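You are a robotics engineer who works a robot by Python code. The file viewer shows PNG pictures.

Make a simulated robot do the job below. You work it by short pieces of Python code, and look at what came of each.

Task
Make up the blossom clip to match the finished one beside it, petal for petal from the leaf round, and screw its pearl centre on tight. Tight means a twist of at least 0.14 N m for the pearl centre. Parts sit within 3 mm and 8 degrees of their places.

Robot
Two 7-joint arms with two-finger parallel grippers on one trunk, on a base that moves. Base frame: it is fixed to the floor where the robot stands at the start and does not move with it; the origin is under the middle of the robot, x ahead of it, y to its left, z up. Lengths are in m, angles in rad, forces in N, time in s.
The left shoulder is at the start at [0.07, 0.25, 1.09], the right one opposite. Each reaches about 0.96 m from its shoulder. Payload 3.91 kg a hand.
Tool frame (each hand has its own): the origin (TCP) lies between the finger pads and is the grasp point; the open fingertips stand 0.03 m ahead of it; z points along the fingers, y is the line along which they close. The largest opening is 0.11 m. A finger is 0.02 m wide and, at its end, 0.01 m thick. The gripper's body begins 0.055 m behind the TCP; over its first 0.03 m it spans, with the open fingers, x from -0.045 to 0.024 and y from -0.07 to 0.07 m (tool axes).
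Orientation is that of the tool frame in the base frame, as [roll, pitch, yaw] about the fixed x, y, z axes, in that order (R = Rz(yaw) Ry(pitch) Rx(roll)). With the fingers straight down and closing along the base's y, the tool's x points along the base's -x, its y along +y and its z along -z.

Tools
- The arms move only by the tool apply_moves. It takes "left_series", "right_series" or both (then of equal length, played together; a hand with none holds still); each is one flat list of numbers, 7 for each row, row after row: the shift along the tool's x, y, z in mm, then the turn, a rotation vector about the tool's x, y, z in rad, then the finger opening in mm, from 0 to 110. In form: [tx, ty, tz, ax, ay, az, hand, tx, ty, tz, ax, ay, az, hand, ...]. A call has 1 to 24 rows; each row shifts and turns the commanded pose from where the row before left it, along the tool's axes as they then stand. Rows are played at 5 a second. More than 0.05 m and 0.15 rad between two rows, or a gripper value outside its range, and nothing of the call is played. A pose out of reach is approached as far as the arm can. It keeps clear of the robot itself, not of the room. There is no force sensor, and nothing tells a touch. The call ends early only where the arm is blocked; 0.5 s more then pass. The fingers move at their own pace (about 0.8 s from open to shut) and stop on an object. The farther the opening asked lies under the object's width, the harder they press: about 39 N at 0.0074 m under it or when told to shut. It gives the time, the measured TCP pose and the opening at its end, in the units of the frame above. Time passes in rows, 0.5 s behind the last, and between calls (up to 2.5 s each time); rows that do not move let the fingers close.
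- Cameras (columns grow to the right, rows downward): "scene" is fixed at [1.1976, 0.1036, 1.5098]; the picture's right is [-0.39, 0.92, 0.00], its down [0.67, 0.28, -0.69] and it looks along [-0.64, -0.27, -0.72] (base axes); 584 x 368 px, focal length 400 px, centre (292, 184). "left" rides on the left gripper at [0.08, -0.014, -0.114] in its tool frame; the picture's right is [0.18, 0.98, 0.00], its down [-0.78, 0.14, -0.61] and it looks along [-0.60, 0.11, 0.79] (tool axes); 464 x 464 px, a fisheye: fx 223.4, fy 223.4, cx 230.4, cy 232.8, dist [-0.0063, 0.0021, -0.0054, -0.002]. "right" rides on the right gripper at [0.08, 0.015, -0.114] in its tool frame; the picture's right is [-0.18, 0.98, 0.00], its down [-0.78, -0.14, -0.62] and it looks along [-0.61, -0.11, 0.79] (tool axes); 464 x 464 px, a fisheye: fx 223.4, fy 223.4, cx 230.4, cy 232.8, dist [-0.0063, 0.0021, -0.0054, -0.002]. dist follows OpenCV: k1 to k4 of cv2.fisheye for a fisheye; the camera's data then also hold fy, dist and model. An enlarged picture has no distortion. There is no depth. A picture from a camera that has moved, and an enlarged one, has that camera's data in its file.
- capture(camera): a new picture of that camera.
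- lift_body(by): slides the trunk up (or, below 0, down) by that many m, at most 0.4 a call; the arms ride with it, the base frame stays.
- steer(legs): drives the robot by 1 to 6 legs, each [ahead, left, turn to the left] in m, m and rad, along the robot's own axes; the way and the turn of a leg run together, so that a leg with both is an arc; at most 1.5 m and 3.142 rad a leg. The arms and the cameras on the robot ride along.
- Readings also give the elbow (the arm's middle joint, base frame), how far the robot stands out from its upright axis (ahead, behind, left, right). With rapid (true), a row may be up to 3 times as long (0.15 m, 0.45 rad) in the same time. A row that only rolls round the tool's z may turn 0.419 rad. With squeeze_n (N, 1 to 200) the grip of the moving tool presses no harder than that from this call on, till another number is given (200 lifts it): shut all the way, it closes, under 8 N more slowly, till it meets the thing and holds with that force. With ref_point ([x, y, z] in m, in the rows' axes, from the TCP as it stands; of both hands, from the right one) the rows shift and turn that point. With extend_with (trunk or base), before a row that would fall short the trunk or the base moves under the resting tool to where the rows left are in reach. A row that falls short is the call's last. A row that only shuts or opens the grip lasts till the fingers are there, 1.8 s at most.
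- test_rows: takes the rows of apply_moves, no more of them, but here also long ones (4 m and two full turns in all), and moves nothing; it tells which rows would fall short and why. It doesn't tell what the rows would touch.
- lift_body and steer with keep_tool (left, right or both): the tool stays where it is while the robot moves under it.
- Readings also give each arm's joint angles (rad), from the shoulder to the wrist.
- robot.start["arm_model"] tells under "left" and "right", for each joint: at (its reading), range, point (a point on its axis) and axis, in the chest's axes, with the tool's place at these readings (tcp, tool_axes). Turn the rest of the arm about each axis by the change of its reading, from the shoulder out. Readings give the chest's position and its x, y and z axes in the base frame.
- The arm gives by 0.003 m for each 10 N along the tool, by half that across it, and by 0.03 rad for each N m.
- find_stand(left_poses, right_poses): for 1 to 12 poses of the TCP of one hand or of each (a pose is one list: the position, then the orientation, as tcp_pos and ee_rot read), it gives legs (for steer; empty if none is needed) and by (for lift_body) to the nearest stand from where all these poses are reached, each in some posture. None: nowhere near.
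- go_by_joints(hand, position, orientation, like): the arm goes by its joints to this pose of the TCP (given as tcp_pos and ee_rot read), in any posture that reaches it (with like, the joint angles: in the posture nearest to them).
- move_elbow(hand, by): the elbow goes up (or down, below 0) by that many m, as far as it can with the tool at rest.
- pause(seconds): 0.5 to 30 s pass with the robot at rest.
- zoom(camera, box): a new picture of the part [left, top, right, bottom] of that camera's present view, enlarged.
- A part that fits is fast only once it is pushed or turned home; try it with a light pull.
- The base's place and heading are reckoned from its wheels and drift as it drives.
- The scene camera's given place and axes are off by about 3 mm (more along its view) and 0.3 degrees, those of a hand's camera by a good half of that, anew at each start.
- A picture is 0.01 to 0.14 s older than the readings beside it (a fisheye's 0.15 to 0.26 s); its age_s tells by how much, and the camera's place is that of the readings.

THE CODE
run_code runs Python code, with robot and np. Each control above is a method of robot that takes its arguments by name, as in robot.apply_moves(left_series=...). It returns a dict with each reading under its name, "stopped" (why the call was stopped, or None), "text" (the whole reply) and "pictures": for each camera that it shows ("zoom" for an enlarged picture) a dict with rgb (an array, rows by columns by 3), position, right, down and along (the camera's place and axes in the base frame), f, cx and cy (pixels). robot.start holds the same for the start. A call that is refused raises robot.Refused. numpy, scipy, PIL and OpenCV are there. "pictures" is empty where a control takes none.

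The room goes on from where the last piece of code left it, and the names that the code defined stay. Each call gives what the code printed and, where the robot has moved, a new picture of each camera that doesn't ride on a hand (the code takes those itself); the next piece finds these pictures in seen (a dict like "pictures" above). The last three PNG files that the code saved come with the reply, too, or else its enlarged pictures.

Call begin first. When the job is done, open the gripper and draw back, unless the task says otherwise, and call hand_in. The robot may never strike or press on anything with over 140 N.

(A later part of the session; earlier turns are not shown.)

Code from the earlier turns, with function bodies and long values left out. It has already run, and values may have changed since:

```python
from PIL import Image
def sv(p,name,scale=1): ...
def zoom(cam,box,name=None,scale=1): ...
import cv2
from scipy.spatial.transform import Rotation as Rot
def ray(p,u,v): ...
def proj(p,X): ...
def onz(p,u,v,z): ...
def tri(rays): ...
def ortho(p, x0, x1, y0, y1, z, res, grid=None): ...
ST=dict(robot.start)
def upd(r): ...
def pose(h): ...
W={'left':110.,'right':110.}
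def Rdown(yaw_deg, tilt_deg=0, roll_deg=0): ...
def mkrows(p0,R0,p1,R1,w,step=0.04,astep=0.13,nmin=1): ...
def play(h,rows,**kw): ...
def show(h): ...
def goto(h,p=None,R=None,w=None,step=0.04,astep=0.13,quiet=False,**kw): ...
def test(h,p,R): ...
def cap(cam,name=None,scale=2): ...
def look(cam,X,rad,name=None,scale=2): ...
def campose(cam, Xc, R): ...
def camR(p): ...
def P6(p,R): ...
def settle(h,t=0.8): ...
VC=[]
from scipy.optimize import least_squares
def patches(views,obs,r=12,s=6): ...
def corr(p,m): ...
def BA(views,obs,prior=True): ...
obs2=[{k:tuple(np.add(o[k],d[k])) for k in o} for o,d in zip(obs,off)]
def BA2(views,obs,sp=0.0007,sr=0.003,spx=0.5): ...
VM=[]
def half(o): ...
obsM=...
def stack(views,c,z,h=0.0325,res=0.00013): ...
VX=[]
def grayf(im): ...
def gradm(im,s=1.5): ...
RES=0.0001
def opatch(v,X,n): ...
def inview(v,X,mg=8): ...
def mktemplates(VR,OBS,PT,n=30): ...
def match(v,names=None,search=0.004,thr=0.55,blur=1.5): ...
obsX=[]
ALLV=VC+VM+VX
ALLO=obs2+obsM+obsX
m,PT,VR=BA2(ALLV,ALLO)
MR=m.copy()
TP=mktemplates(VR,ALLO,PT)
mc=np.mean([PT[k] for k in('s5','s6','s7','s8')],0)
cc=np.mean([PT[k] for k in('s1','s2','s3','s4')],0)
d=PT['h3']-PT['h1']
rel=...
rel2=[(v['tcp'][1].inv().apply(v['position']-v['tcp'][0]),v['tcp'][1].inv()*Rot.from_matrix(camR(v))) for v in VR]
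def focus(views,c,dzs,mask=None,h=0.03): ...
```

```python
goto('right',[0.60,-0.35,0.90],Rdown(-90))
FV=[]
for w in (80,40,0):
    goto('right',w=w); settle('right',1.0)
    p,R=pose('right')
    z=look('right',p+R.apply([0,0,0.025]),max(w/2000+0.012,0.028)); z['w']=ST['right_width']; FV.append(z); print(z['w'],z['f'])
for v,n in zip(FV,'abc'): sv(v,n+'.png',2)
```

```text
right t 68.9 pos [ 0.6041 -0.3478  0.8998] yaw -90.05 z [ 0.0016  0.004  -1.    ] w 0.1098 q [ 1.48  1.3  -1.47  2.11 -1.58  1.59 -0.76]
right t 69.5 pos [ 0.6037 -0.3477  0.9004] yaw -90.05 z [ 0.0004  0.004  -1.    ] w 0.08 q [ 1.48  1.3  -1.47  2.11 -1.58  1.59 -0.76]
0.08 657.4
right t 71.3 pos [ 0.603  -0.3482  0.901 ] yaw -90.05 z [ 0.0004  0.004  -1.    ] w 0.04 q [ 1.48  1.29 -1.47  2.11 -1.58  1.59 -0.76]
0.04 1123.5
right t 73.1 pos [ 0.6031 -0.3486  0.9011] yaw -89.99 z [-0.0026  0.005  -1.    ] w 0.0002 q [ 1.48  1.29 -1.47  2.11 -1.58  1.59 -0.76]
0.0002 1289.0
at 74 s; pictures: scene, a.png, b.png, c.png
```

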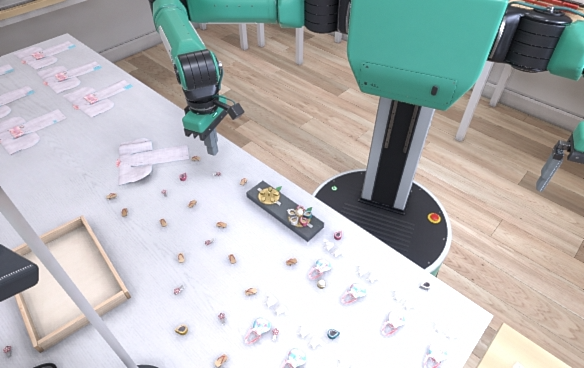

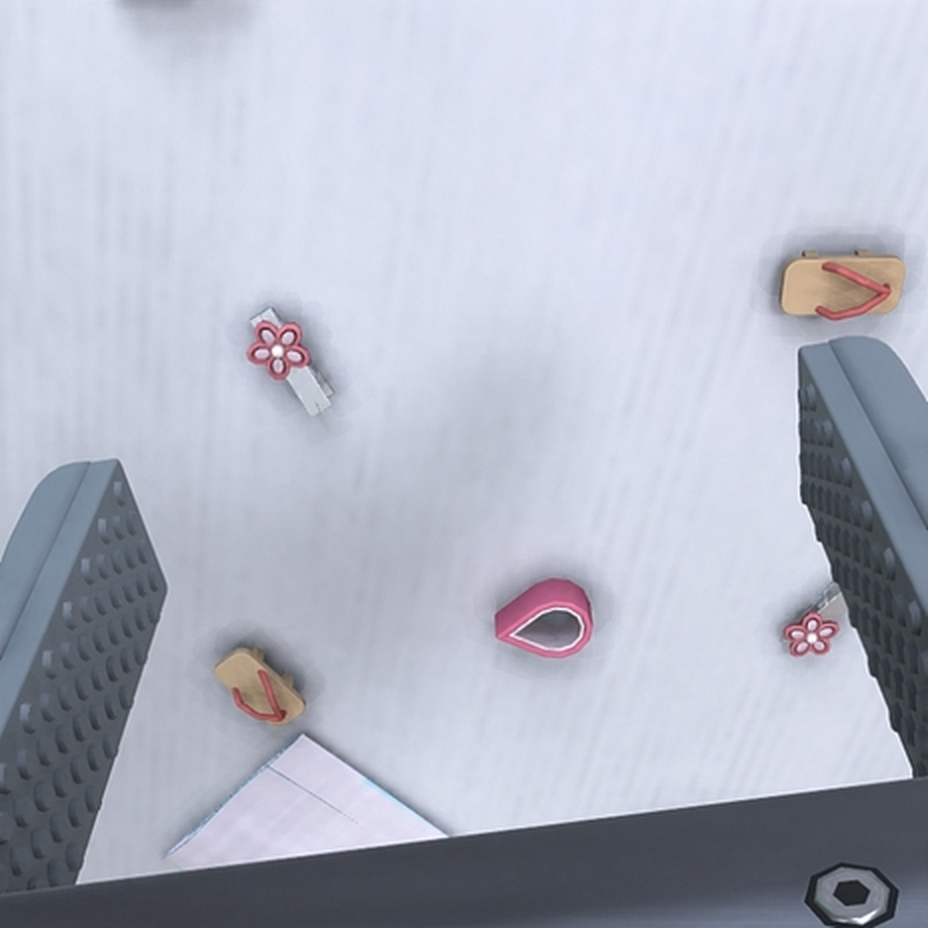

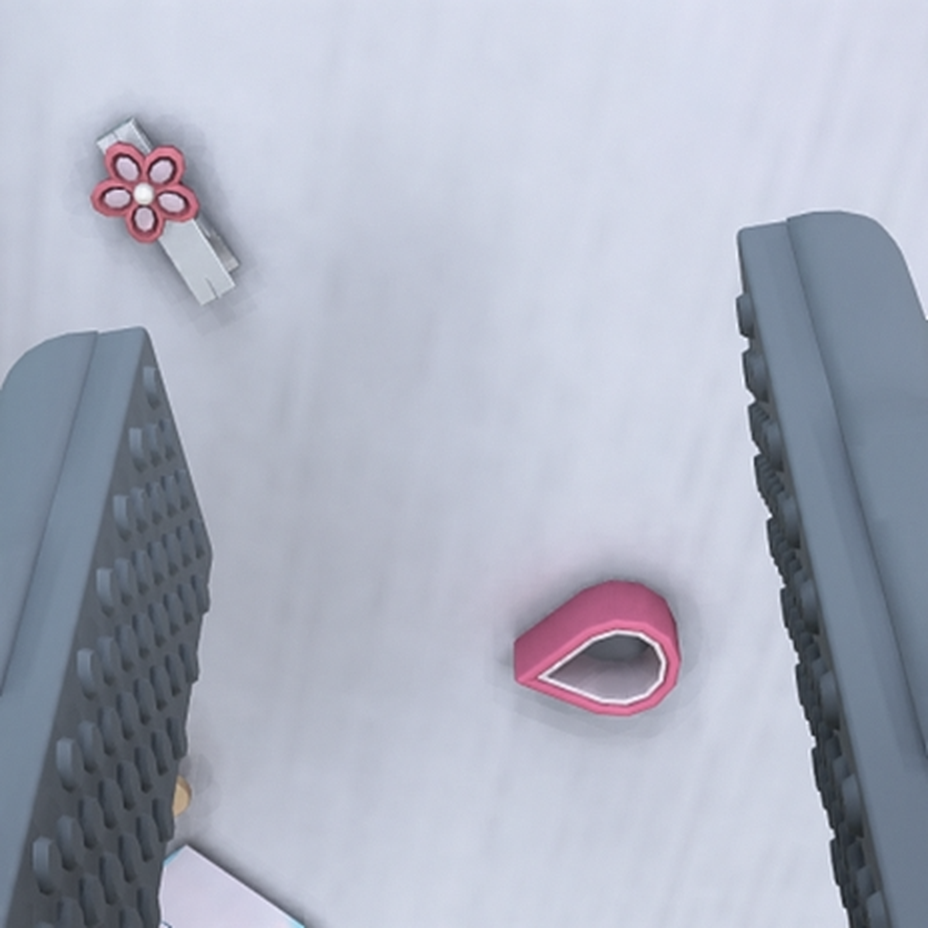

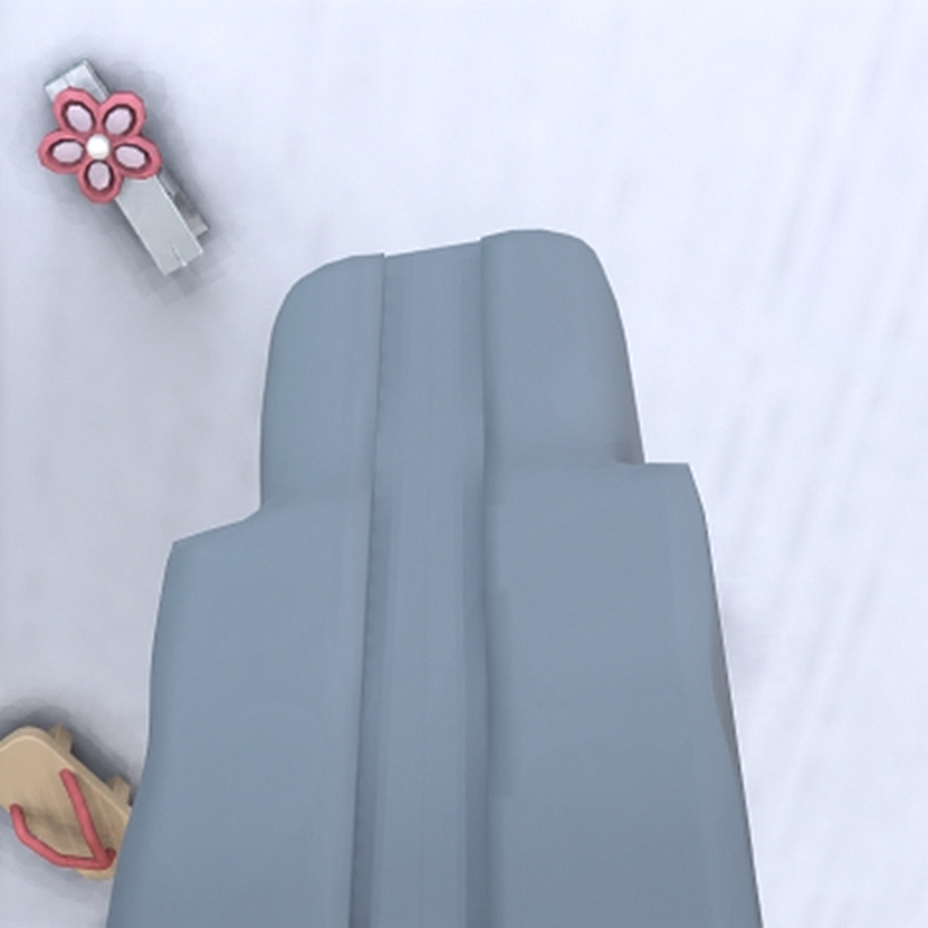

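```python
TM=np.mean([r[0] for r in rel2],0); RM=Rot.concatenate([r[1] for r in rel2]).mean()
print(TM,RM.as_matrix().T)
def toolcam(v):
    q=dict(v); q['position']=TM.copy(); q['right'],q['down'],q['along']=RM.as_matrix().T; return q
def ftri(pts,side):
    rays=[]
    for i,(u,w) in pts.items():
        o,d=ray(toolcam(FV[i]),u/2,w/2); rays.append((o-np.array([0,side*FV[i]['w']/2,0]),d))
    return tri(rays)
print('L near',ftri({0:(119,459),1:(146,327)},-1))
print('R near',ftri({0:(799,348),1:(739,231)},1))
print('L far',ftri({0:(167,586),1:(213,552)},-1))
print('L bnd',ftri({0:(90,462),1:(98,333),2:(384,256)},-1))
print('R bnd',ftri({0:(829,341),1:(787,220),2:(483,240)},1))
```

```text
[ 0.0784  0.0147 -0.1118] [[-0.1782  0.984   0.0023]
 [-0.7768 -0.1393 -0.6142]
 [-0.604  -0.1112  0.7892]]
L near (array([ 0.0097, -0.0006,  0.0305]), [0.02, 0.02])
R near (array([0.0096, 0.0011, 0.0304]), [0.02, 0.02])
L far (array([-0.0086, -0.0003,  0.0294]), [0.07, 0.07])
L bnd (array([ 0.0123, -0.0023,  0.0255]), [0.18, 0.33, 0.16])
R bnd (array([0.0122, 0.0037, 0.0255]), [0.2, 0.39, 0.19])
at 74 s; pictures: none, as the robot has not moved
```

```python
def orthoL(p,c,ang,u0,u1,v0,v1,z,res):
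    # image x = u (along ang), image y = -v
    us=np.arange(u0+res/2,u1,res); vs=np.arange(v1-res/2,v0,-res)
    U,Vv=np.meshgrid(us,vs); a=np.radians(ang)
    P=np.c_[c[0]+U.ravel()*np.cos(a)-Vv.ravel()*np.sin(a),c[1]+U.ravel()*np.sin(a)+Vv.ravel()*np.cos(a),np.full(U.size,z)]
    uv=proj(p,P).reshape(U.shape+(2,)).astype(np.float32)
    return cv2.remap(np.ascontiguousarray(p['rgb']),uv[...,0]-0.5,uv[...,1]-0.5,cv2.INTER_CUBIC)
def gridL(im,u0,u1,v0,v1,res,g=0.002):
    ov=im.copy()
    for u in np.arange(np.ceil(u0/g)*g,u1,g):
        c=int(round((u-u0)/res)); cv2.line(ov,(c,0),(c,im.shape[0]),(0,0,255),1)
    for v in np.arange(np.ceil(v0/g)*g,v1,g):
        r=int(round((v1-v)/res)); cv2.line(ov,(0,r),(im.shape[1],r),(0,0,255),1)
    im=cv2.addWeighted(ov,0.25,im,0.75,0)
    for u in np.arange(np.ceil(u0/g)*g,u1,g): cv2.putText(im,'%.0f'%(u*1000),(int((u-u0)/res)+2,12),0,0.4,(255,0,0),1)
    for v in np.arange(np.ceil(v0/g)*g,v1,g): cv2.putText(im,'%.0f'%(v*1000),(2,int((v1-v)/res)-2),0,0.4,(255,0,0),1)
    return im
ZH=0.7569; ZT=0.7387
ANG=[(159.77+36+72*i)%360 for i in range(5)]; print(ANG)
bx=(-0.004,0.030,-0.011,0.011); res=0.00004
A=np.mean([orthoL(v,cc,a,*bx,ZH+0.008,res) for v in VR[:5]+VR[8:] for a in ANG],0).astype(np.uint8)
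B=np.mean([orthoL(v,mc,a,*bx,ZH+0.0134,res) for v in VR[5:8] for a in ANG],0).astype(np.uint8)
sv(np.vstack([gridL(A,*bx,res),gridL(B,*bx,res)]),'a.png')
vtop=VR[8]
sv(np.vstack([np.hstack([gridL(orthoL(v,cc,a,*bx,ZH+0.008,res*2.5),*bx,res*2.5) for a in ANG]) for v in (VR[8],VR[11],VR[0],VR[2])]),'b.png')
```

```text
[195.77, 267.77, 339.77, 51.76999999999998, 123.76999999999998]
at 74 s; pictures: a.png, b.png
```

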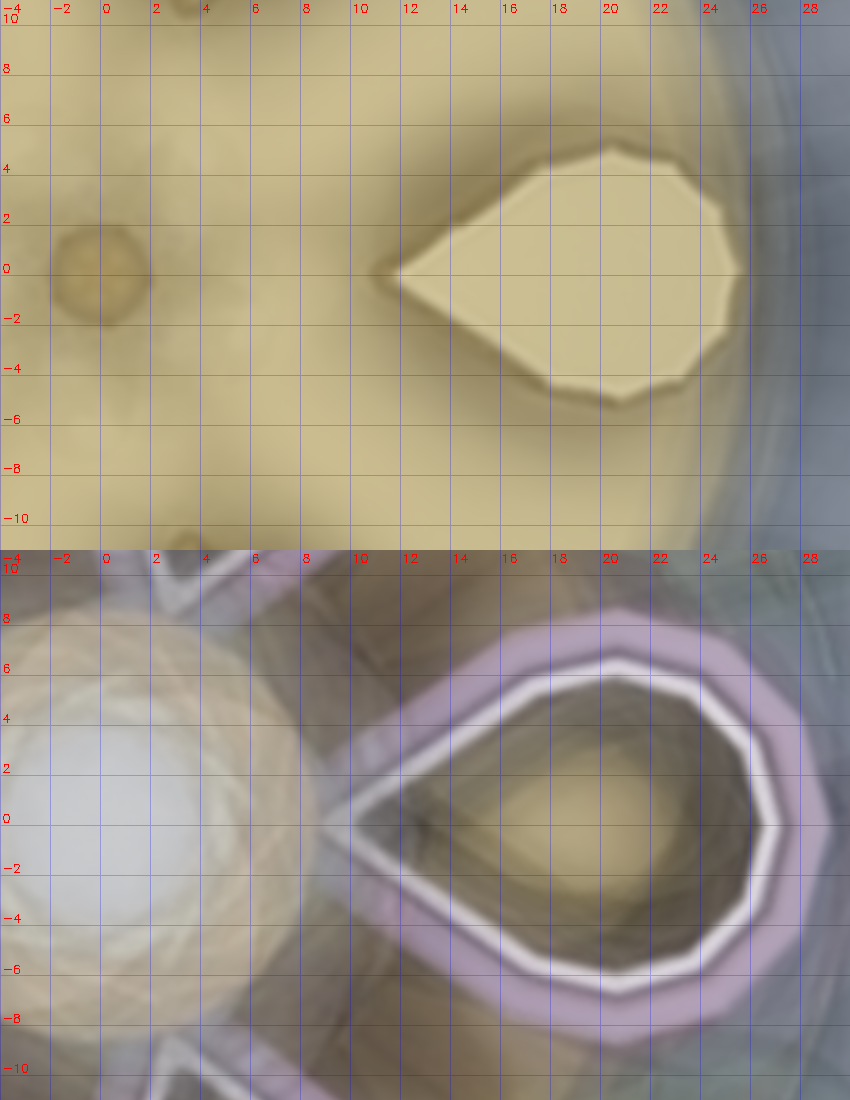

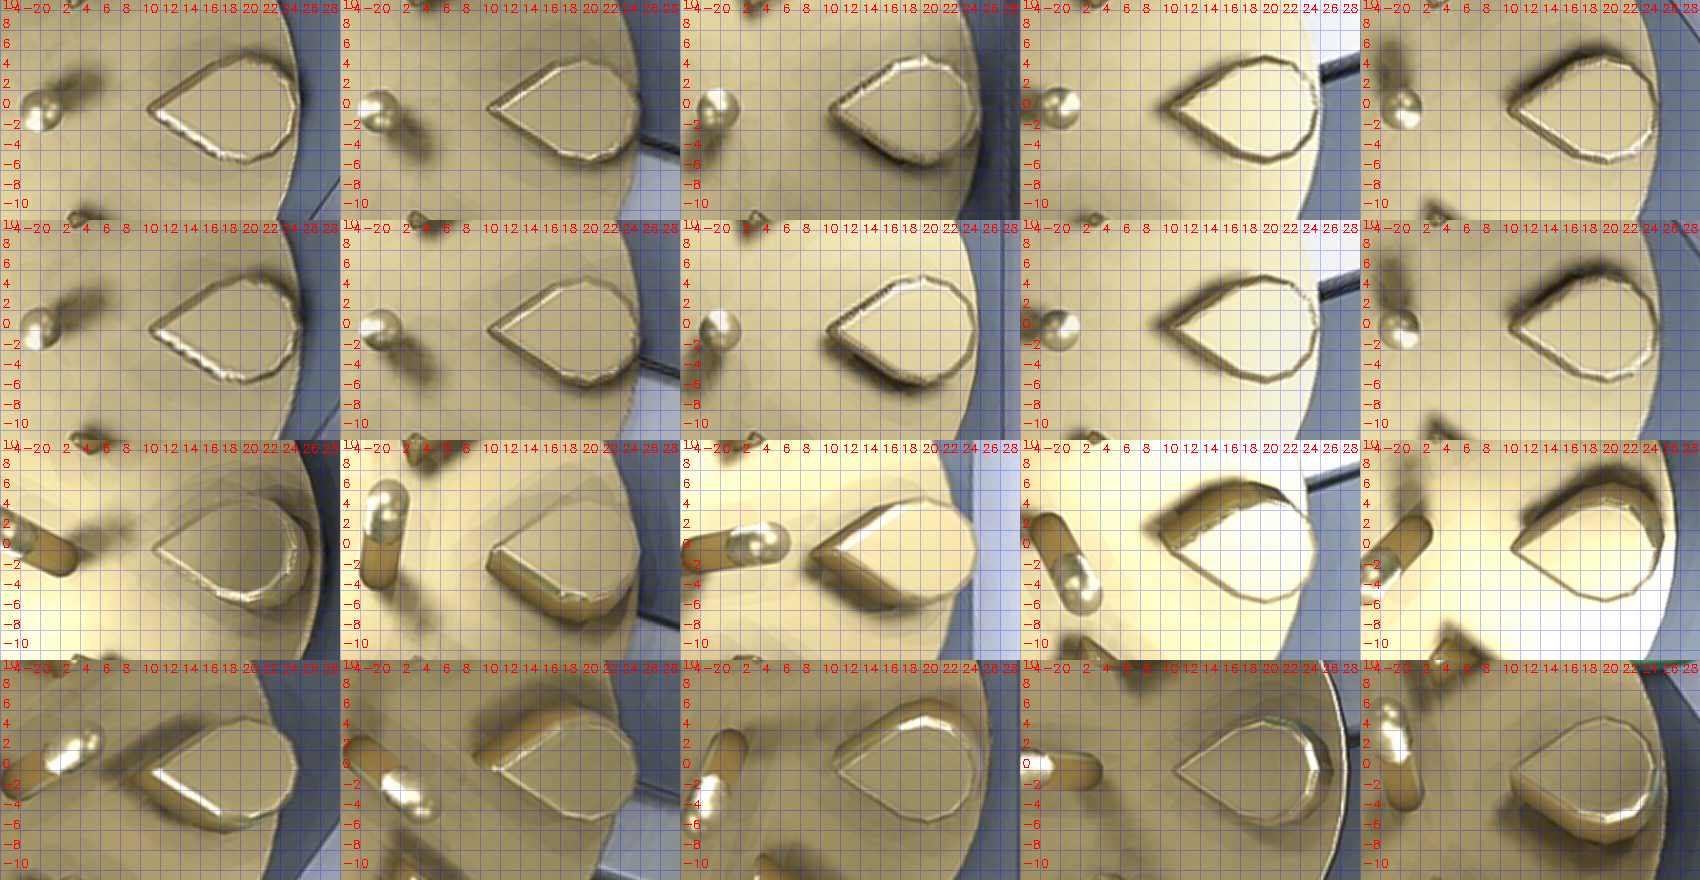

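```python
from scipy.ndimage import map_coordinates
from scipy.optimize import minimize
HP=0.0109
def tear(r,tip,n=6):
    a=np.radians([120,90,60,30,0,-30,-60,-90,-120])
    Vx=np.vstack([[-tip,0],np.c_[r*np.cos(a),r*np.sin(a)],[-tip,0]])
    P=[];N=[]
    for p,q in zip(Vx[:-1],Vx[1:]):
        L=np.linalg.norm(q-p); k=max(2,int(L/0.0005)); t=(q-p)/L
        for s in (np.arange(k)+0.5)/k: P.append(p+(q-p)*s); N.append([-t[1],t[0]])
    return Vx,np.array(P),np.array(N)
LIN=tear(0.00635,0.0112); OUT=tear(0.0087,0.0153); HOLE=tear(0.006,0.0105); PEG=tear(0.0055,0.0097); PEGT=tear(0.005,0.0089)
def place(P,s,tilt=(0,0)):
    a=np.radians(s[3]); c,sn=np.cos(a),np.sin(a)
    return np.c_[s[0]+P[:,0]*c-P[:,1]*sn,s[1]+P[:,0]*sn+P[:,1]*c,s[2]+P[:,0]*tilt[0]+P[:,1]*tilt[1]]
def pscore(vs,gs,s,d=0.0006):
    tot=0
    for v,g in zip(vs,gs):
        I=[]
        for k in (0,1,-1):
            uv=proj(v,place(LIN[1]+k*d*LIN[2],s)); I.append(map_coordinates(g,[uv[:,1]-0.5,uv[:,0]-0.5],order=1,mode='nearest'))
        tot+=np.mean(np.tanh((I[0]-0.5*(I[1]+I[2]))*2.5)+np.tanh(np.minimum(I[0]-I[1],I[0]-I[2])*2.5))
    return tot/len(vs)
def gimg(v,s=0.7): return cv2.GaussianBlur(np.log(v['rgb'][...,1].astype(np.float32)+15),(0,0),s)
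def fitpetal(vs,s0,rng=0.003,arng=12,freez=False,verbose=True):
    if isinstance(vs,dict): vs=[vs]
    gs=[gimg(v) for v in vs]; gb=[gimg(v,1.3) for v in vs]; s0=np.array(s0,float)
    c=[]
    for dx in np.arange(-rng,rng+1e-9,0.0005):
        for dy in np.arange(-rng,rng+1e-9,0.0005):
            for da in np.arange(-arng,arng+1e-9,4):
                s=s0+[dx,dy,0,da]; c.append((pscore(vs,gb,s,0.0008),tuple(s)))
    c.sort(reverse=True); best=None
    sc=np.array([1e-3,1e-3,1e-3 if freez else 0,5])
    for _,s in c[:4]:
        s=np.array(s)
        r=minimize(lambda x:-pscore(vs,gs,s+x*sc),np.zeros(4),method='Nelder-Mead',options=dict(initial_simplex=np.vstack([np.zeros(4),np.eye(4)*0.3]),xatol=0.005,fatol=1e-5))
        if best is None or r.fun<best[0]: best=(r.fun,s+r.x*sc)
    if verbose: print('petal',np.round(best[1],5),'score %.3f'%-best[0])
    return best[1]
def draw(v,polys,scale=2):
    im=np.array(Image.fromarray(v['rgb']).resize((v['rgb'].shape[1]*scale,v['rgb'].shape[0]*scale),Image.LANCZOS))
    for P,col in polys:
        uv=proj(v,P)*scale-0.5
        cv2.polylines(im,[np.round(uv*16).astype(np.int32)],False,col,1,cv2.LINE_AA,4)
    return im
def ppolys(s): return [(place(LIN[0],s),(255,0,0)),(place(OUT[0],s),(0,200,0)),(place(OUT[0],np.add(s,[0,0,-HP,0])),(0,0,255))]
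def view(X,rad=0.028,wait=0.8):
    if wait: settle('right',wait)
    return corr(look('right',X,rad),MR)
def tcpof(v):
    R=Rot.from_matrix(camR(v))*RM.inv(); return v['position']-R.apply(TM),R
def yawof(R):
    M=R.as_matrix(); return np.degrees(np.arctan2(-M[0,1],M[1,1]))
v=corr(FV[1],MR)
c=onz(v,620/2,668/2,ZT+HP); t=onz(v,540/2,678/2,ZT+HP); ph=np.degrees(np.arctan2(*(c-t)[1::-1])); print(c,ph)
sB=fitpetal(v,[*c,ph])
sv(draw(v,ppolys(sB)),'a.png')
for y in (sB[3],sB[3]-180): 
    print(y,end=' '); test('right',[sB[0],sB[1],0.772],Rdown(y))
```

```text
[ 0.6057 -0.4589  0.7496] -1.4461457251993513
petal [ 0.6057 -0.4587  0.7496 -1.5775] score 1.306
-1.5775082080171245 every row is in reach
-181.57750820801712 every row is in reach
at 74 s; pictures: scene, a.png
```

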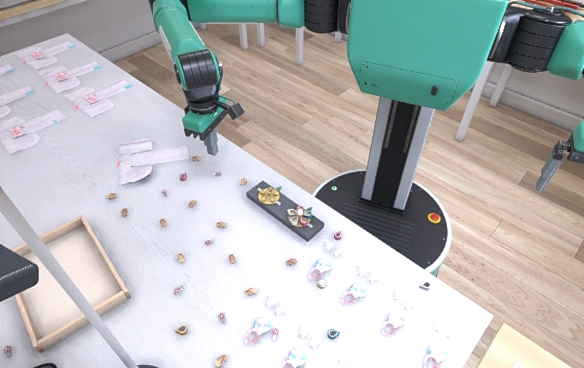

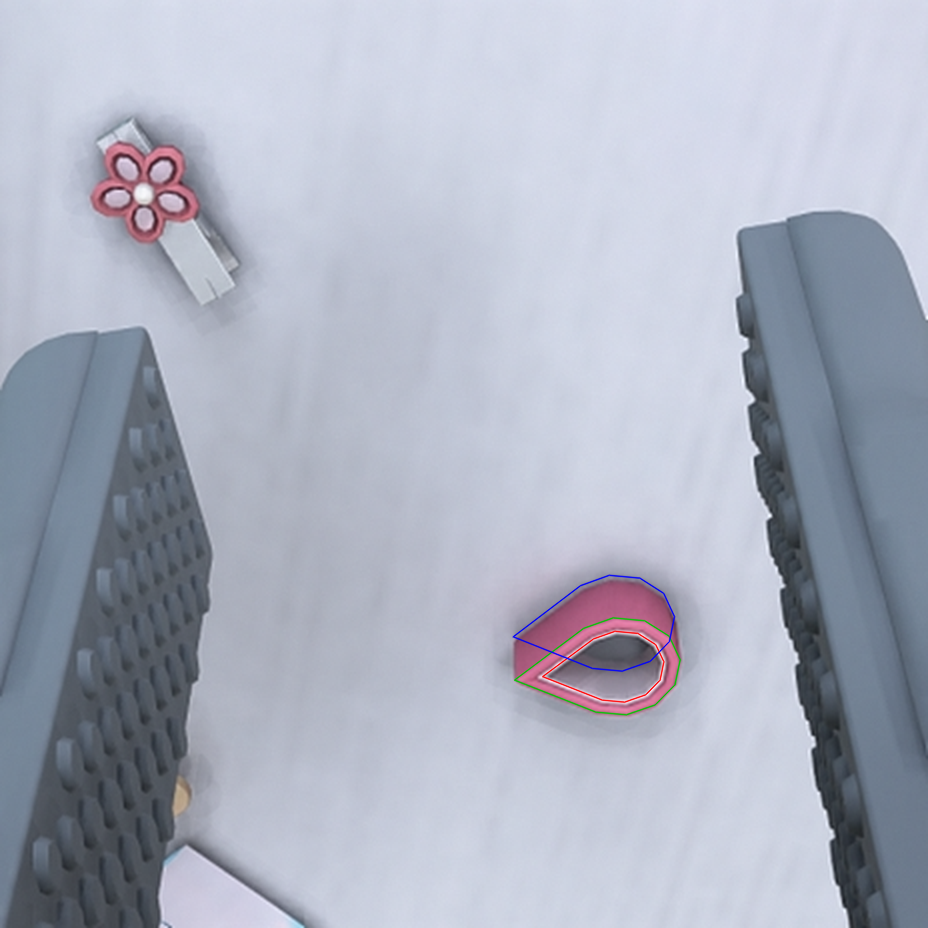

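```python
OFF=0.0055; ZG=ZT+0.03+0.003
def u2(a): return np.array([np.cos(np.radians(a)),np.sin(np.radians(a)),0])
def relmove(dw,dyaw=0,R=None,w=None,step=0.01,h='right',extra=0,**kw):
    """shift by world vector dw, turn about world z by dyaw deg (about the TCP)"""
    if w is not None: W[h]=float(w)
    if R is None: R=pose(h)[1]
    rows=mkrows(np.zeros(3),R,np.array(dw,float),Rot.from_euler('z',dyaw,degrees=True)*R,W[h],step,0.1)
    rows+=[[0,0,0,0,0,0,W[h]]]*extra
    return play(h,rows,**kw)
def wrap(a): return (a+180)%360-180
def hoverpick(s,yaw,dz=0.02,w=32):
    p=np.array([s[0],s[1],ZG+dz])+OFF*u2(s[3])
    goto('right',p+[0,0,0.03],Rdown(yaw),w=w,quiet=True)
    goto('right',p,Rdown(yaw),step=0.015)
    return measpick(s)
def measpick(s,name='a.png'):
    v=view(np.array(s[:3]))
    s1=fitpetal(v,[s[0],s[1],ZT+HP,s[3]],rng=0.004)
    s2=fitpetal(v,s1,rng=0.0005,arng=0,freez=True)
    p,R=tcpof(v)
    tgt=np.array([s1[0],s1[1],ZG])+OFF*u2(s1[3])
    dy=wrap(2*(s1[3]-yawof(R)))/2
    print('tcp(cam)',p,'reading',pose('right')[0],'yaw',yawof(R),'z',R.as_matrix()[:,2],'\n need mm',(tgt-p)*1000,'dyaw',dy)
    sv(draw(v,ppolys(s1)),name)
    return s1,tgt-p,dy,R
goto('right',[0.61,-0.459,0.86],Rdown(-1.6),w=32)
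s1,dw,dy,Rv=hoverpick(sB,sB[3])
```

```text
right t 77.0 pos [ 0.6081 -0.4602  0.8588] yaw -1.47 z [ 0.004   0.0015 -1.    ] w 0.0319 q [ 1.36  1.44 -1.45  1.94 -1.63  1.49 -2.62]
right t 78.7 pos [ 0.6106 -0.4599  0.7909] yaw -1.70 z [-0.     -0.0006 -1.    ] w 0.0319 q [ 1.23  1.41 -1.48  1.9  -1.7   1.35 -2.62]
petal [ 0.6059 -0.4594  0.7496 -1.7569] score 1.715
petal [ 0.6065 -0.4596  0.7485 -1.7342] score 1.725
tcp(cam) [ 0.6111 -0.4591  0.791 ] reading [ 0.6117 -0.4596  0.7903] yaw -1.6401089250882348 z [ 0.0005  0.0002 -1.    ] 
 need mm [  0.3469  -0.4494 -19.2858] dyaw -0.11677609283398738
at 79 s; pictures: scene, a.png
```

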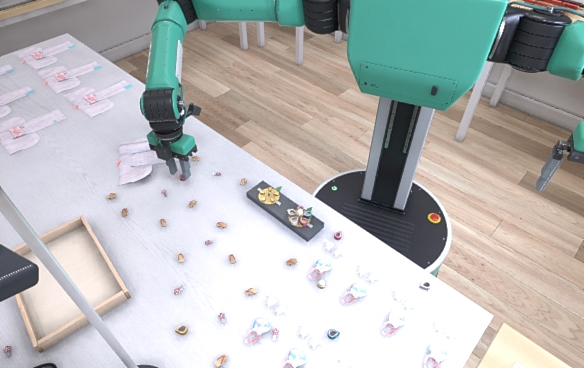

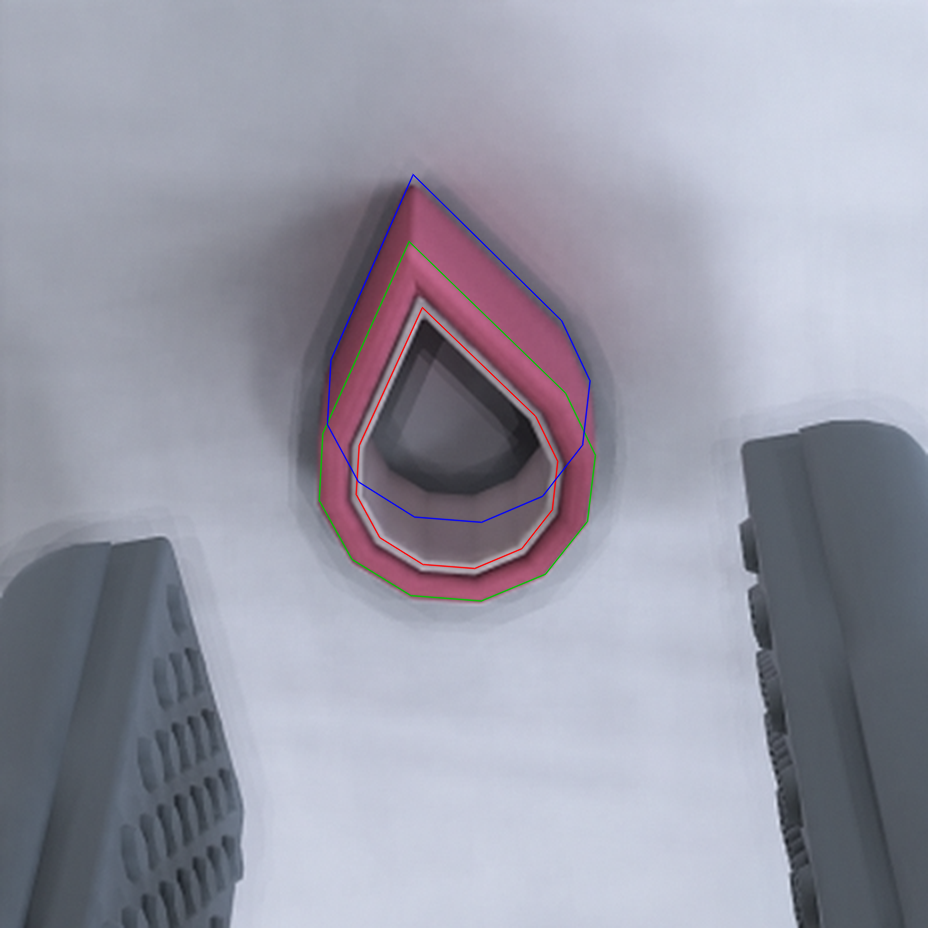

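```python
relmove(dw,dy,Rv,step=0.006,extra=1); show('right')
s1,dw,dy,Rv=measpick(s1,'a.png')
```

```text
right t 80.5 pos [ 0.6118 -0.4612  0.773 ] yaw -1.70 z [-0.     -0.0006 -1.    ] w 0.0319 q [ 1.2   1.4  -1.5   1.88 -1.72  1.31 -2.62]
petal [ 0.6054 -0.4592  0.7496 -1.9737] score 1.592
petal [ 0.6063 -0.4594  0.7479 -1.7954] score 1.621
tcp(cam) [ 0.611  -0.4602  0.7719] reading [ 0.6113 -0.4608  0.7731] yaw -1.5747543911951225 z [-0.0008  0.0014 -1.    ] 
 need mm [-0.1437  0.7845 -0.1578] dyaw -0.39891498130742775
at 81 s; pictures: scene, a.png
```

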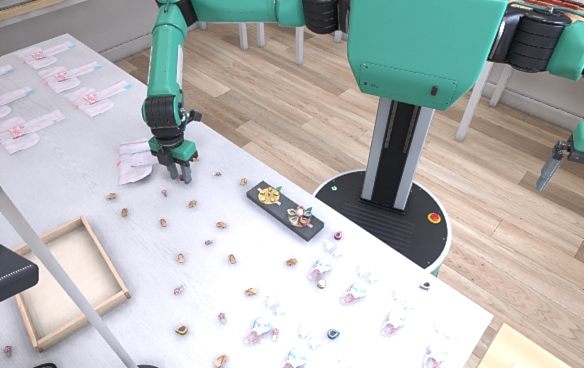

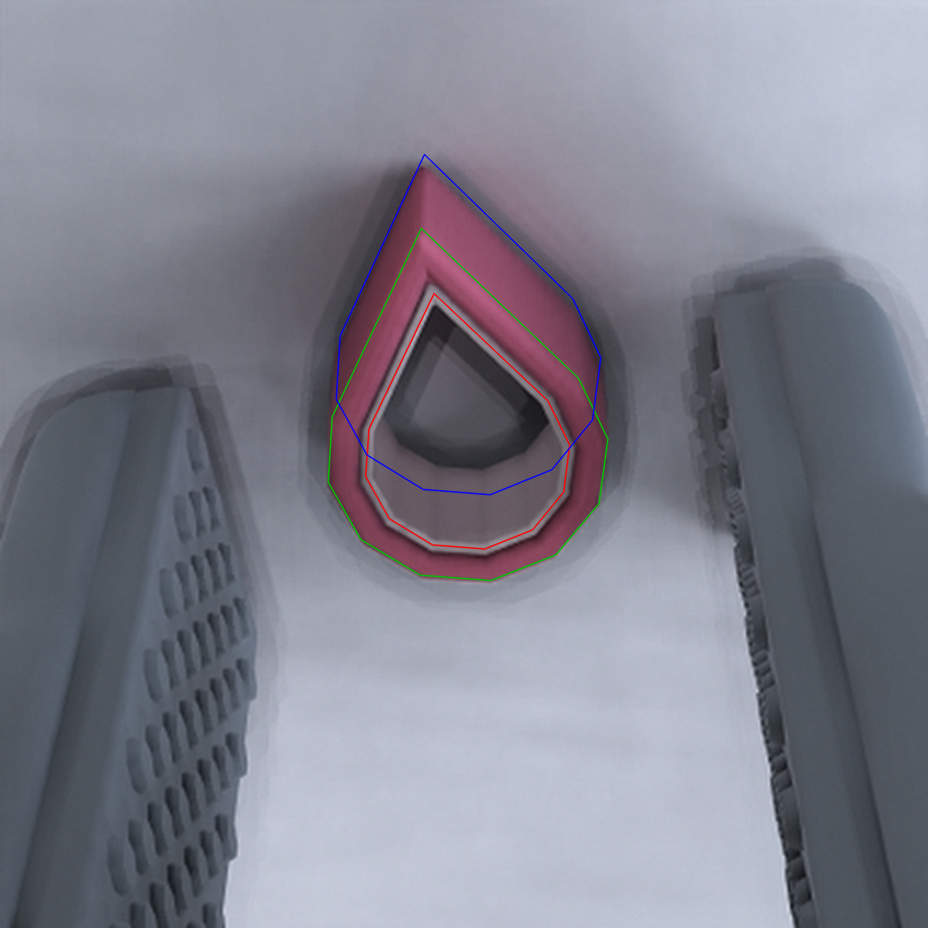

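```python
# refine the lining model on the finished clip
vs=VR[5:8]; gs=[gimg(v) for v in vs]
fits=[]
for a in ANG:
    s0=np.r_[(mc+0.0206*u2(a))[:2],ZH+0.0134,a]
    def f(x):
        global LIN
        LIN=tear(0.00635+x[4]*1e-4,0.0112+x[5]*2e-4)
        return -pscore(vs,gs,s0+x[:4]*[1e-3,1e-3,1e-3,5])
    r=minimize(f,np.zeros(6),method='Nelder-Mead',options=dict(initial_simplex=np.vstack([np.zeros(6),np.eye(6)*0.3]),xatol=0.005,fatol=1e-5))
    fits.append(r.x); print(np.round(r.x,2),-r.fun)
LIN=tear(0.00635,0.0112)
relmove([0,0.0006,0],0,Rv)
def grip(w,n=None,h='right',rows=1):
    W[h]=float(w); kw={} if n is None else dict(squeeze_n=n)
    r=play(h,[[0,0,0,0,0,0,w]]*rows,**kw); print('width',ST[h+'_width']); return r
grip(0,10); settle('right',0.8); print(ST['right_width'])
s1,dw,dy,Rv=measpick(s1,'a.png')
```

```text
[ 0.03  0.18 -0.29 -0.07  0.14  0.19] 1.4909406900405884
[-0.09  0.2  -0.18  0.03 -0.07  0.72] 0.7710826992988586
[-0.12  0.15 -0.28 -0.1  -0.09  0.99] 0.8482542037963867
[-0.08  0.06 -0.12 -0.04  0.11  0.12] 1.4152331352233887
[ 0.04  0.08 -0.32  0.    0.54  0.67] 1.308834195137024
width 0.0171
0.0169
petal [ 0.6062 -0.4594  0.7496 -2.8383] score 1.435
petal [ 0.6062 -0.4594  0.7496 -2.8301] score 1.435
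tcp(cam) [ 0.6115 -0.4598  0.7734] reading [ 0.6122 -0.4598  0.7716] yaw -1.6433628954724602 z [-0.0039  0.0016 -1.    ] 
 need mm [ 0.2191  0.1228 -1.717 ] dyaw -1.1948952182305135
at 85 s; pictures: scene, a.png
```

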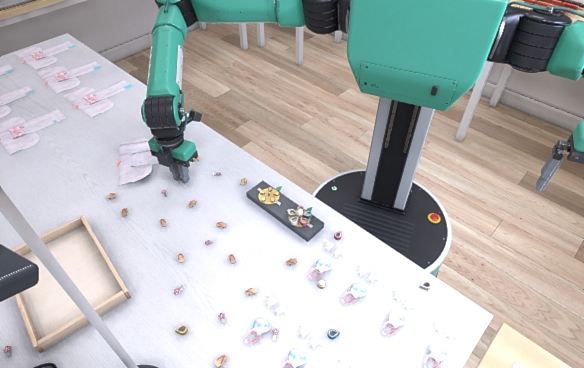

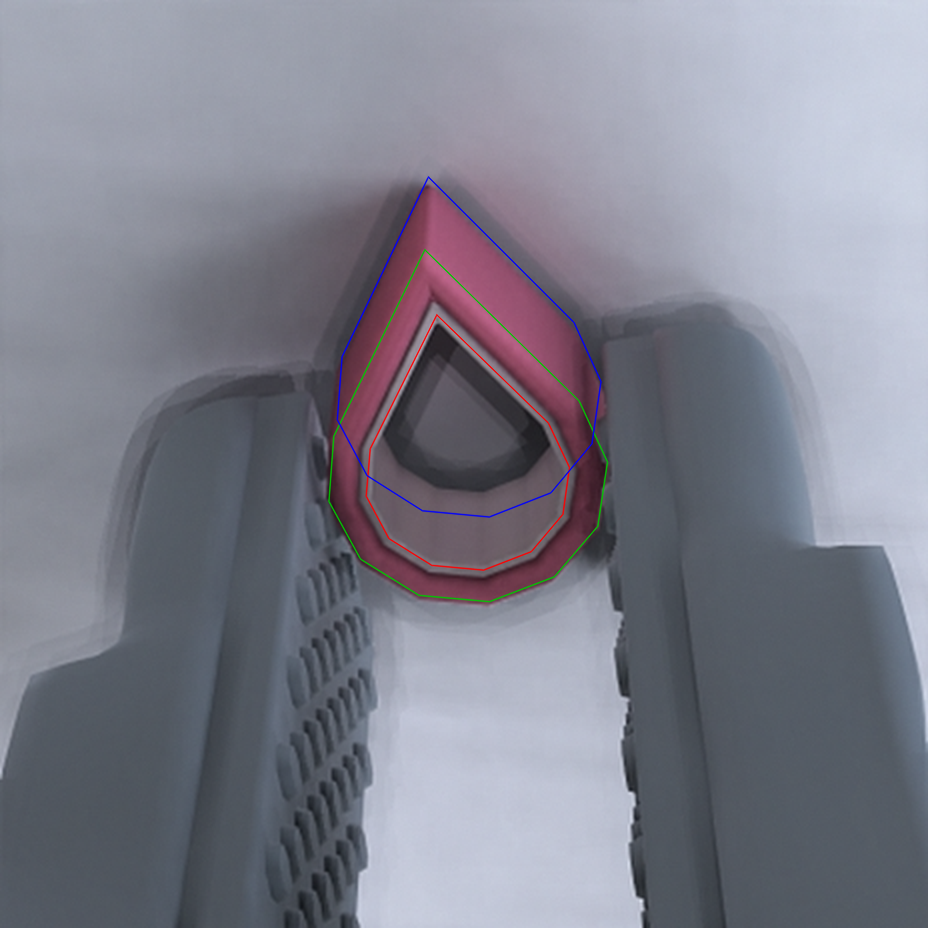

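```python
HP=0.0106; LIN=tear(0.00635,0.0113)
ZPL=ZH+0.0025; ZPEG=ZH+0.008
def inhand(s,p,R):
    return R.inv().apply(np.array(s[:3])-p), wrap(s[3]-yawof(R))
def locate(v,search=0.003,verbose=True,names=None):
    o,sc=match(v,names=names,search=search,thr=0.7)
    ks=list(o); pxmm=v['f']/np.linalg.norm(v['position']-cc)/1000
    def f(x):
        q=corr(v,x*1e-3)
        return np.r_[np.concatenate([(proj(q,PT[k])[0]-o[k])/(0.1*pxmm) for k in ks]),x[:3]/0.6,x[3:]/2.0]
    s=least_squares(f,np.zeros(6),loss='soft_l1')
    if verbose: print('locate',sc,'d',np.round(s.x,2),'res mm',np.round(np.abs(s.fun[:-6]).max()*0.1,2))
    return corr(v,s.x*1e-3)
def pegpose(i): return np.r_[(cc+0.0206*u2(ANG[i]))[:2],ZPEG,ANG[i]]
def pegpolys(idx=range(5)):
    return [(place(PEGT[0],pegpose(i)),(255,255,0)) for i in idx]
def measplace(i,name='a.png',rng=0.002,arng=8):
    global IH
    v1=locate(view(cc+[0,0,0.004],0.06))
    p,R=tcpof(v1)
    pos=p+R.apply(IH[0])
    z=look('right',pos-[0,0,0.004],0.028); v2=dict(z)
    for k in('position','right','down','along'): v2[k]=v1[k]
    s=fitpetal(v2,[*pos,yawof(R)+IH[1]],rng=rng,arng=arng)
    sf=fitpetal(v2,s,rng=0.0005,arng=0,freez=True)
    print('in hand',inhand(s,p,R),'free z',inhand(sf,p,R))
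    t=pegpose(i); dw=t[:3]-s[:3]; dw[2]=ZPL+HP-s[2]; dy=wrap(t[3]-s[3])
    print('tcp',p,'tilt',R.as_matrix()[:2,2],'need mm',dw*1000,'dyaw',dy)
    sv(np.hstack([draw(v1,pegpolys()),draw(v2,ppolys(s)+pegpolys([i]))]),name)
    return s,dw,dy,p,R
def shiftpetal(s,p,R,dxy,dy,dz=0,step=0.004,extra=0):
    # move so that the petal centre shifts by dxy and turns by dy
    r=np.array(s[:3])-p; d=np.array([dxy[0],dxy[1],dz])+r-Rot.from_euler('z',dy,degrees=True).apply(r)
    return relmove(d,dy,R,step=step,extra=extra)
v=view(s1[:3],wait=0); p,R=tcpof(v); s=fitpetal(v,[s1[0],s1[1],p[2]-0.0237,s1[3]],rng=0.001,arng=0); IH=inhand(s,p,R); print(IH)
relmove([0,0,0.02],step=0.007)
def carry(i,yaw,zs=0.86,gap=0.008,via=()):
    goto('right',[*pose('right')[0][:2],zs],quiet=True)
    t=pegpose(i); R=Rdown(yaw); 
    p=np.array([t[0],t[1],ZPEG+gap+HP])-R.apply(IH[0])
    for k,y in enumerate(via): 
        p0=pose('right')[0]; goto('right',p0+(np.r_[p[:2],zs]-p0)/(len(via)-k+1),Rdown(y),quiet=True)
    goto('right',[p[0],p[1],zs],R,quiet=True)
    goto('right',p+[0,0,0.018],R,step=0.02,quiet=True)
    goto('right',p,R,step=0.007)
carry(0,ANG[0]-360-IH[1],via=(-80,))
s,dw,dy,p,R=measplace(0)
```

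```text
petal [ 0.6062 -0.4594  0.7497 -3.0256] score 1.460
(array([0.0052, 0.0002, 0.0237]), np.float64(-1.3822059846392563))
right t 94.1 pos [ 0.5656 -0.2203  0.8103] yaw -162.81 z [ 0.0011 -0.0003 -1.    ] w 0.0169 q [ 1.26  1.04 -1.48  2.25 -1.81  1.53  0.9 ]
locate {'h2': 0.85, 's1': 0.92, 's2': 0.87, 's3': 0.9, 's4': 0.88, 's5': 0.86, 's6': 0.78} d [-0.22 -0.41  0.42  0.61 -0.22 -1.18] res mm 0.07
petal [   0.57     -0.2177    0.786  -163.4434] score 1.425
petal [   0.5702   -0.2177    0.7865 -163.4702] score 1.427
in hand (array([0.0052, 0.0001, 0.0237]), np.float64(-0.7122245948864929)) free z (array([0.0055, 0.0002, 0.0233]), np.float64(-0.7390567232736487))
tcp [ 0.5649 -0.2192  0.8098] tilt [ 0.0015 -0.0005] need mm [ -0.9245   0.4505 -16.0362] dyaw -0.7866167086554015
at 95 s; pictures: scene, a.png
```

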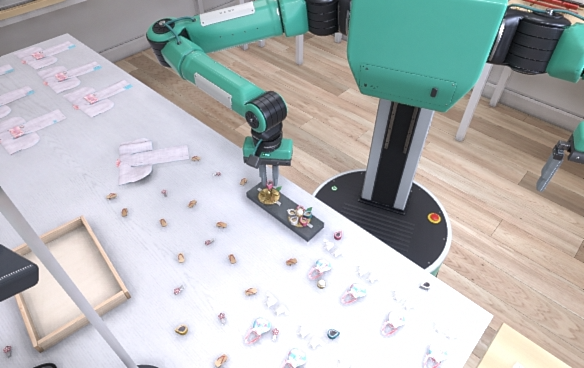

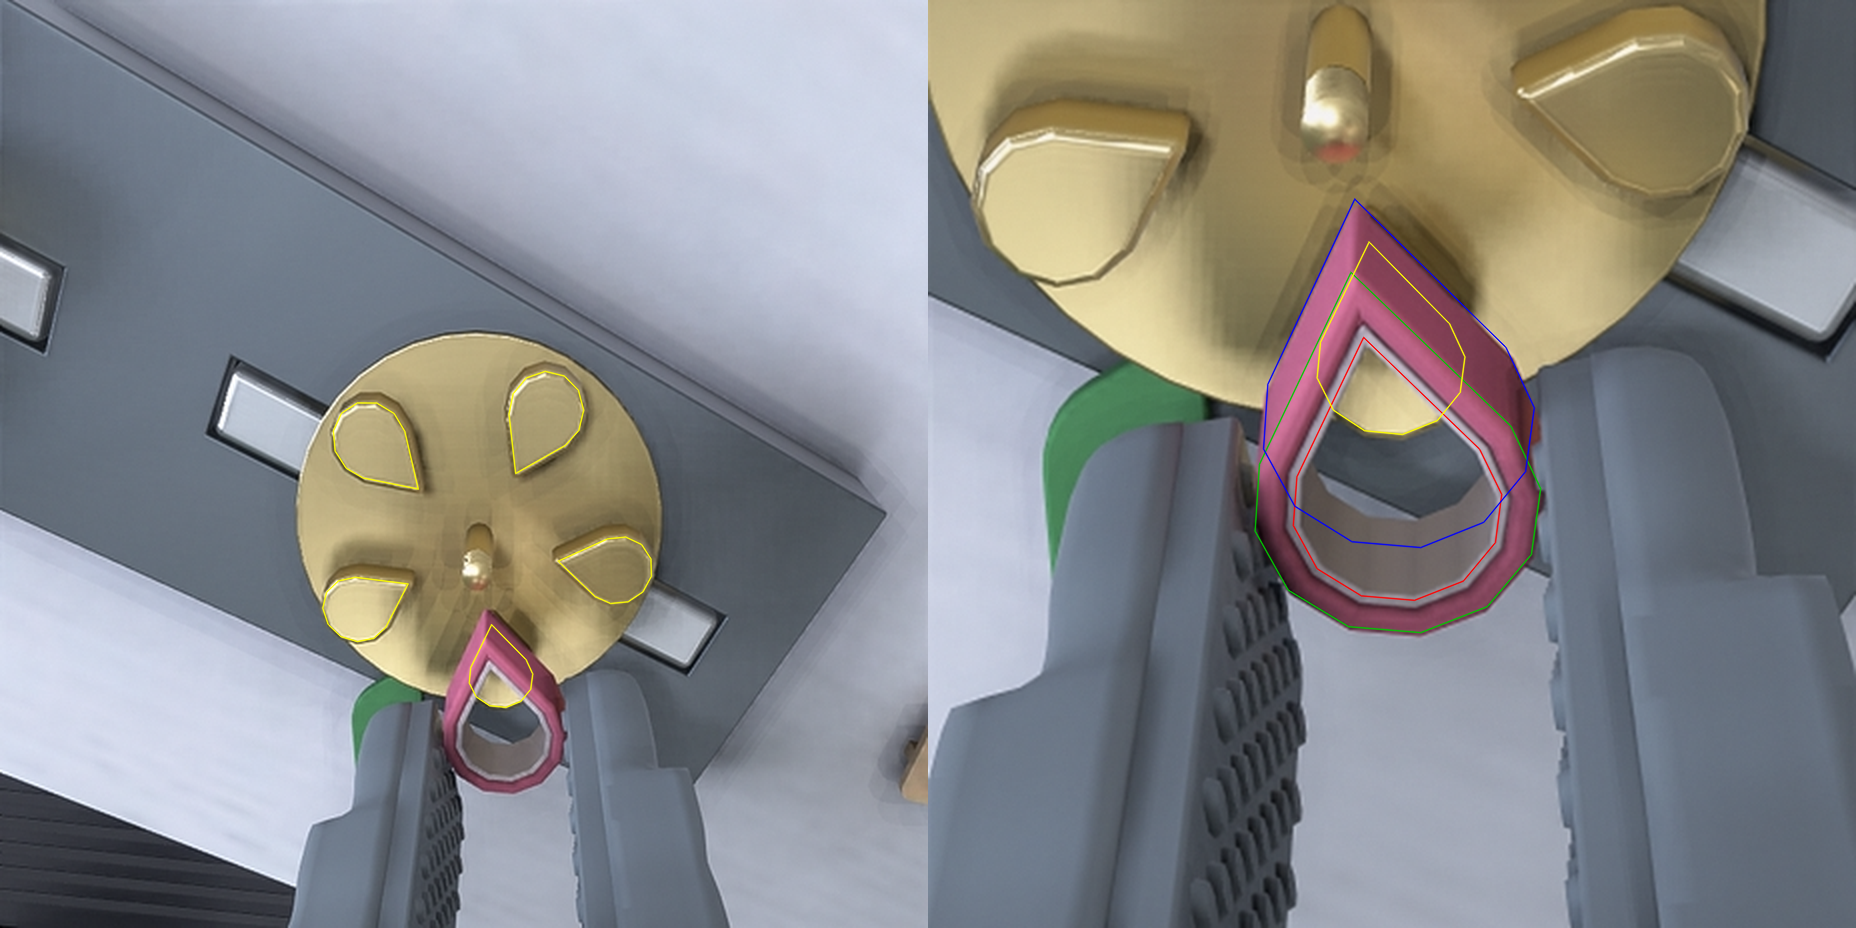

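```python
shiftpetal(s,p,R,dw,dy,dw[2]+0.0075,step=0.003,extra=1)
s,dw,dy,p,R=measplace(0)
```

```text
locate {'h2': 0.85, 's1': 0.92, 's2': 0.87, 's3': 0.9, 's4': 0.89, 's5': 0.85, 's6': 0.77} d [-0.21  0.84  0.08 -0.85 -0.66  0.24] res mm 0.11
petal [   0.5689   -0.217     0.7784 -164.7152] score 1.606
petal [   0.569    -0.217     0.7786 -164.6972] score 1.607
in hand (array([0.0052, 0.0001, 0.0237]), np.float64(-0.9603808077506812)) free z (array([0.0054, 0.0002, 0.0234]), np.float64(-0.9423539033899999))
tcp [ 0.564  -0.2186  0.8021] tilt [-0.0058  0.0082] need mm [ 0.1877 -0.2746 -8.3682] dyaw 0.4852498413346211
at 97 s; pictures: scene, a.png
```

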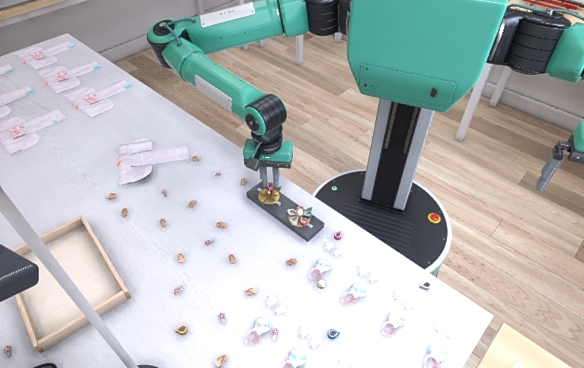

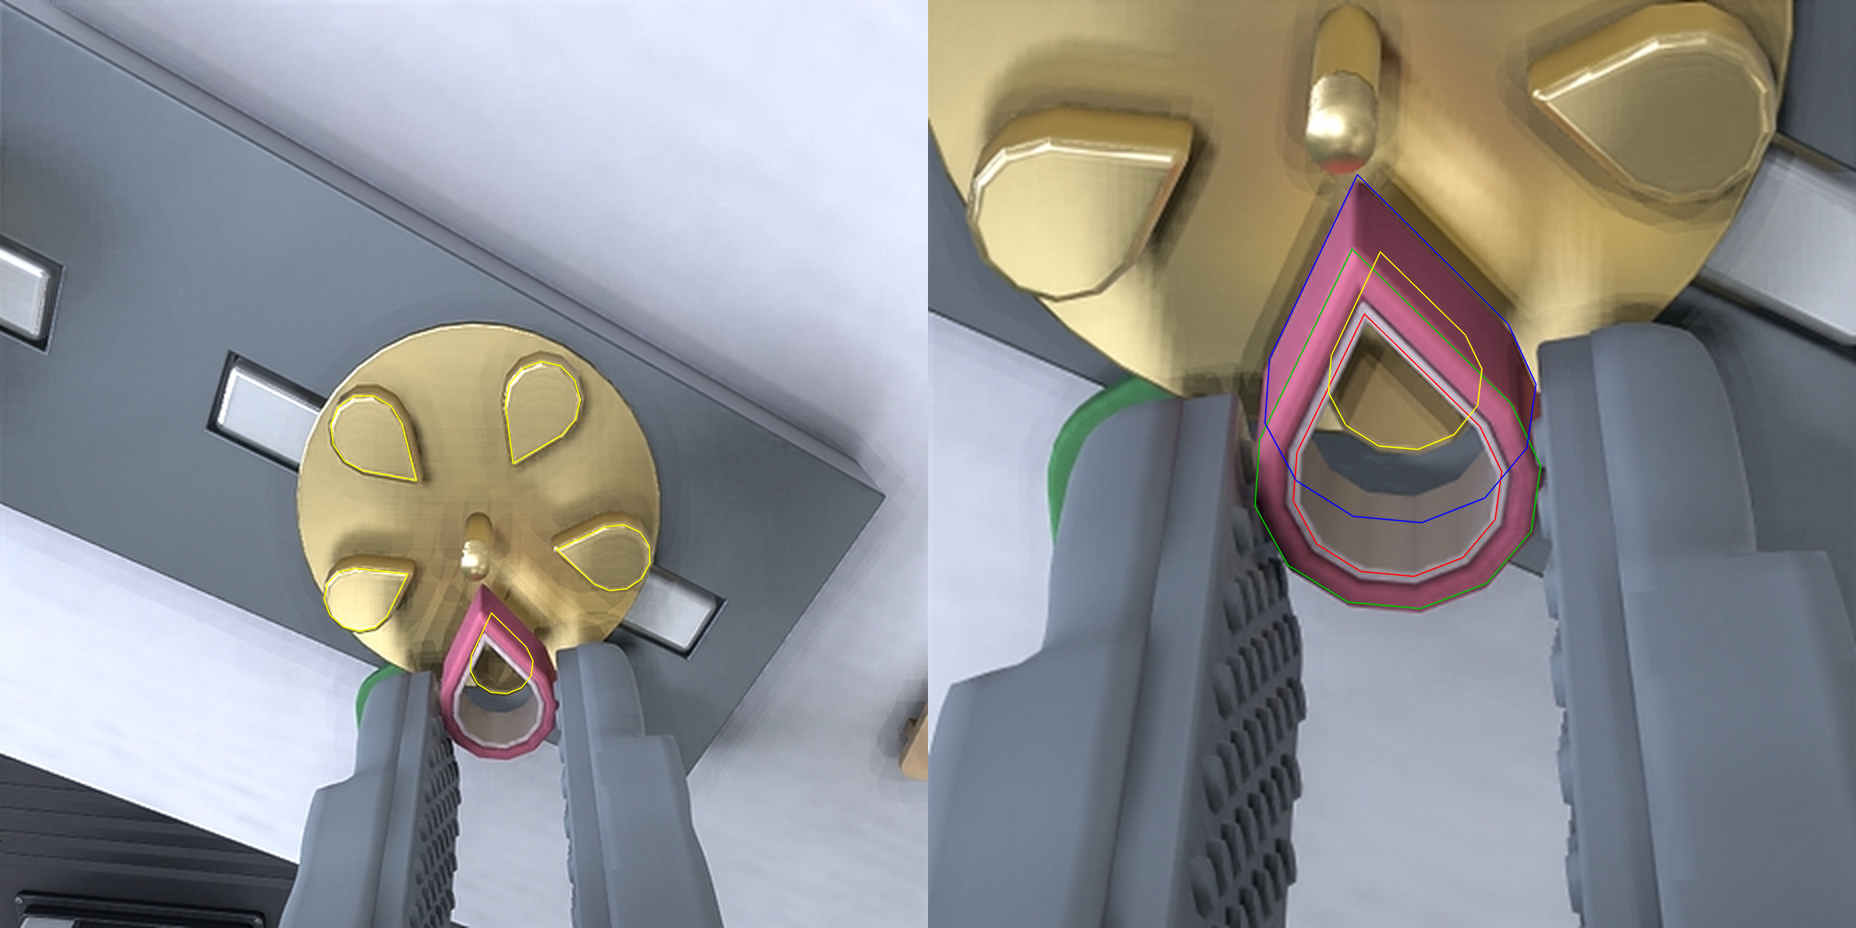

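```python
shiftpetal(s,p,R,dw,dy,-0.0055,step=0.0012,extra=1)
s,dw,dy,p,R=measplace(0)
```

```text
locate {'h2': 0.86, 's1': 0.88, 's2': 0.84, 's3': 0.85, 's4': 0.84, 's5': 0.84, 's6': 0.75} d [-0.4  -0.28  0.62  0.27 -0.21 -0.41] res mm 0.17
petal [   0.5685   -0.218     0.7723 -163.9311] score 1.370
petal [   0.5687   -0.2179    0.7726 -163.8001] score 1.371
in hand (array([0.0052, 0.0001, 0.0237]), np.float64(-0.6364152823047675)) free z (array([0.0054, 0.0002, 0.0234]), np.float64(-0.5053483794060583))
tcp [ 0.5635 -0.2193  0.796 ] tilt [-0.0013 -0.0006] need mm [ 0.5613  0.6423 -2.268 ] dyaw -0.2988659474497126
at 99 s; pictures: scene, a.png
```

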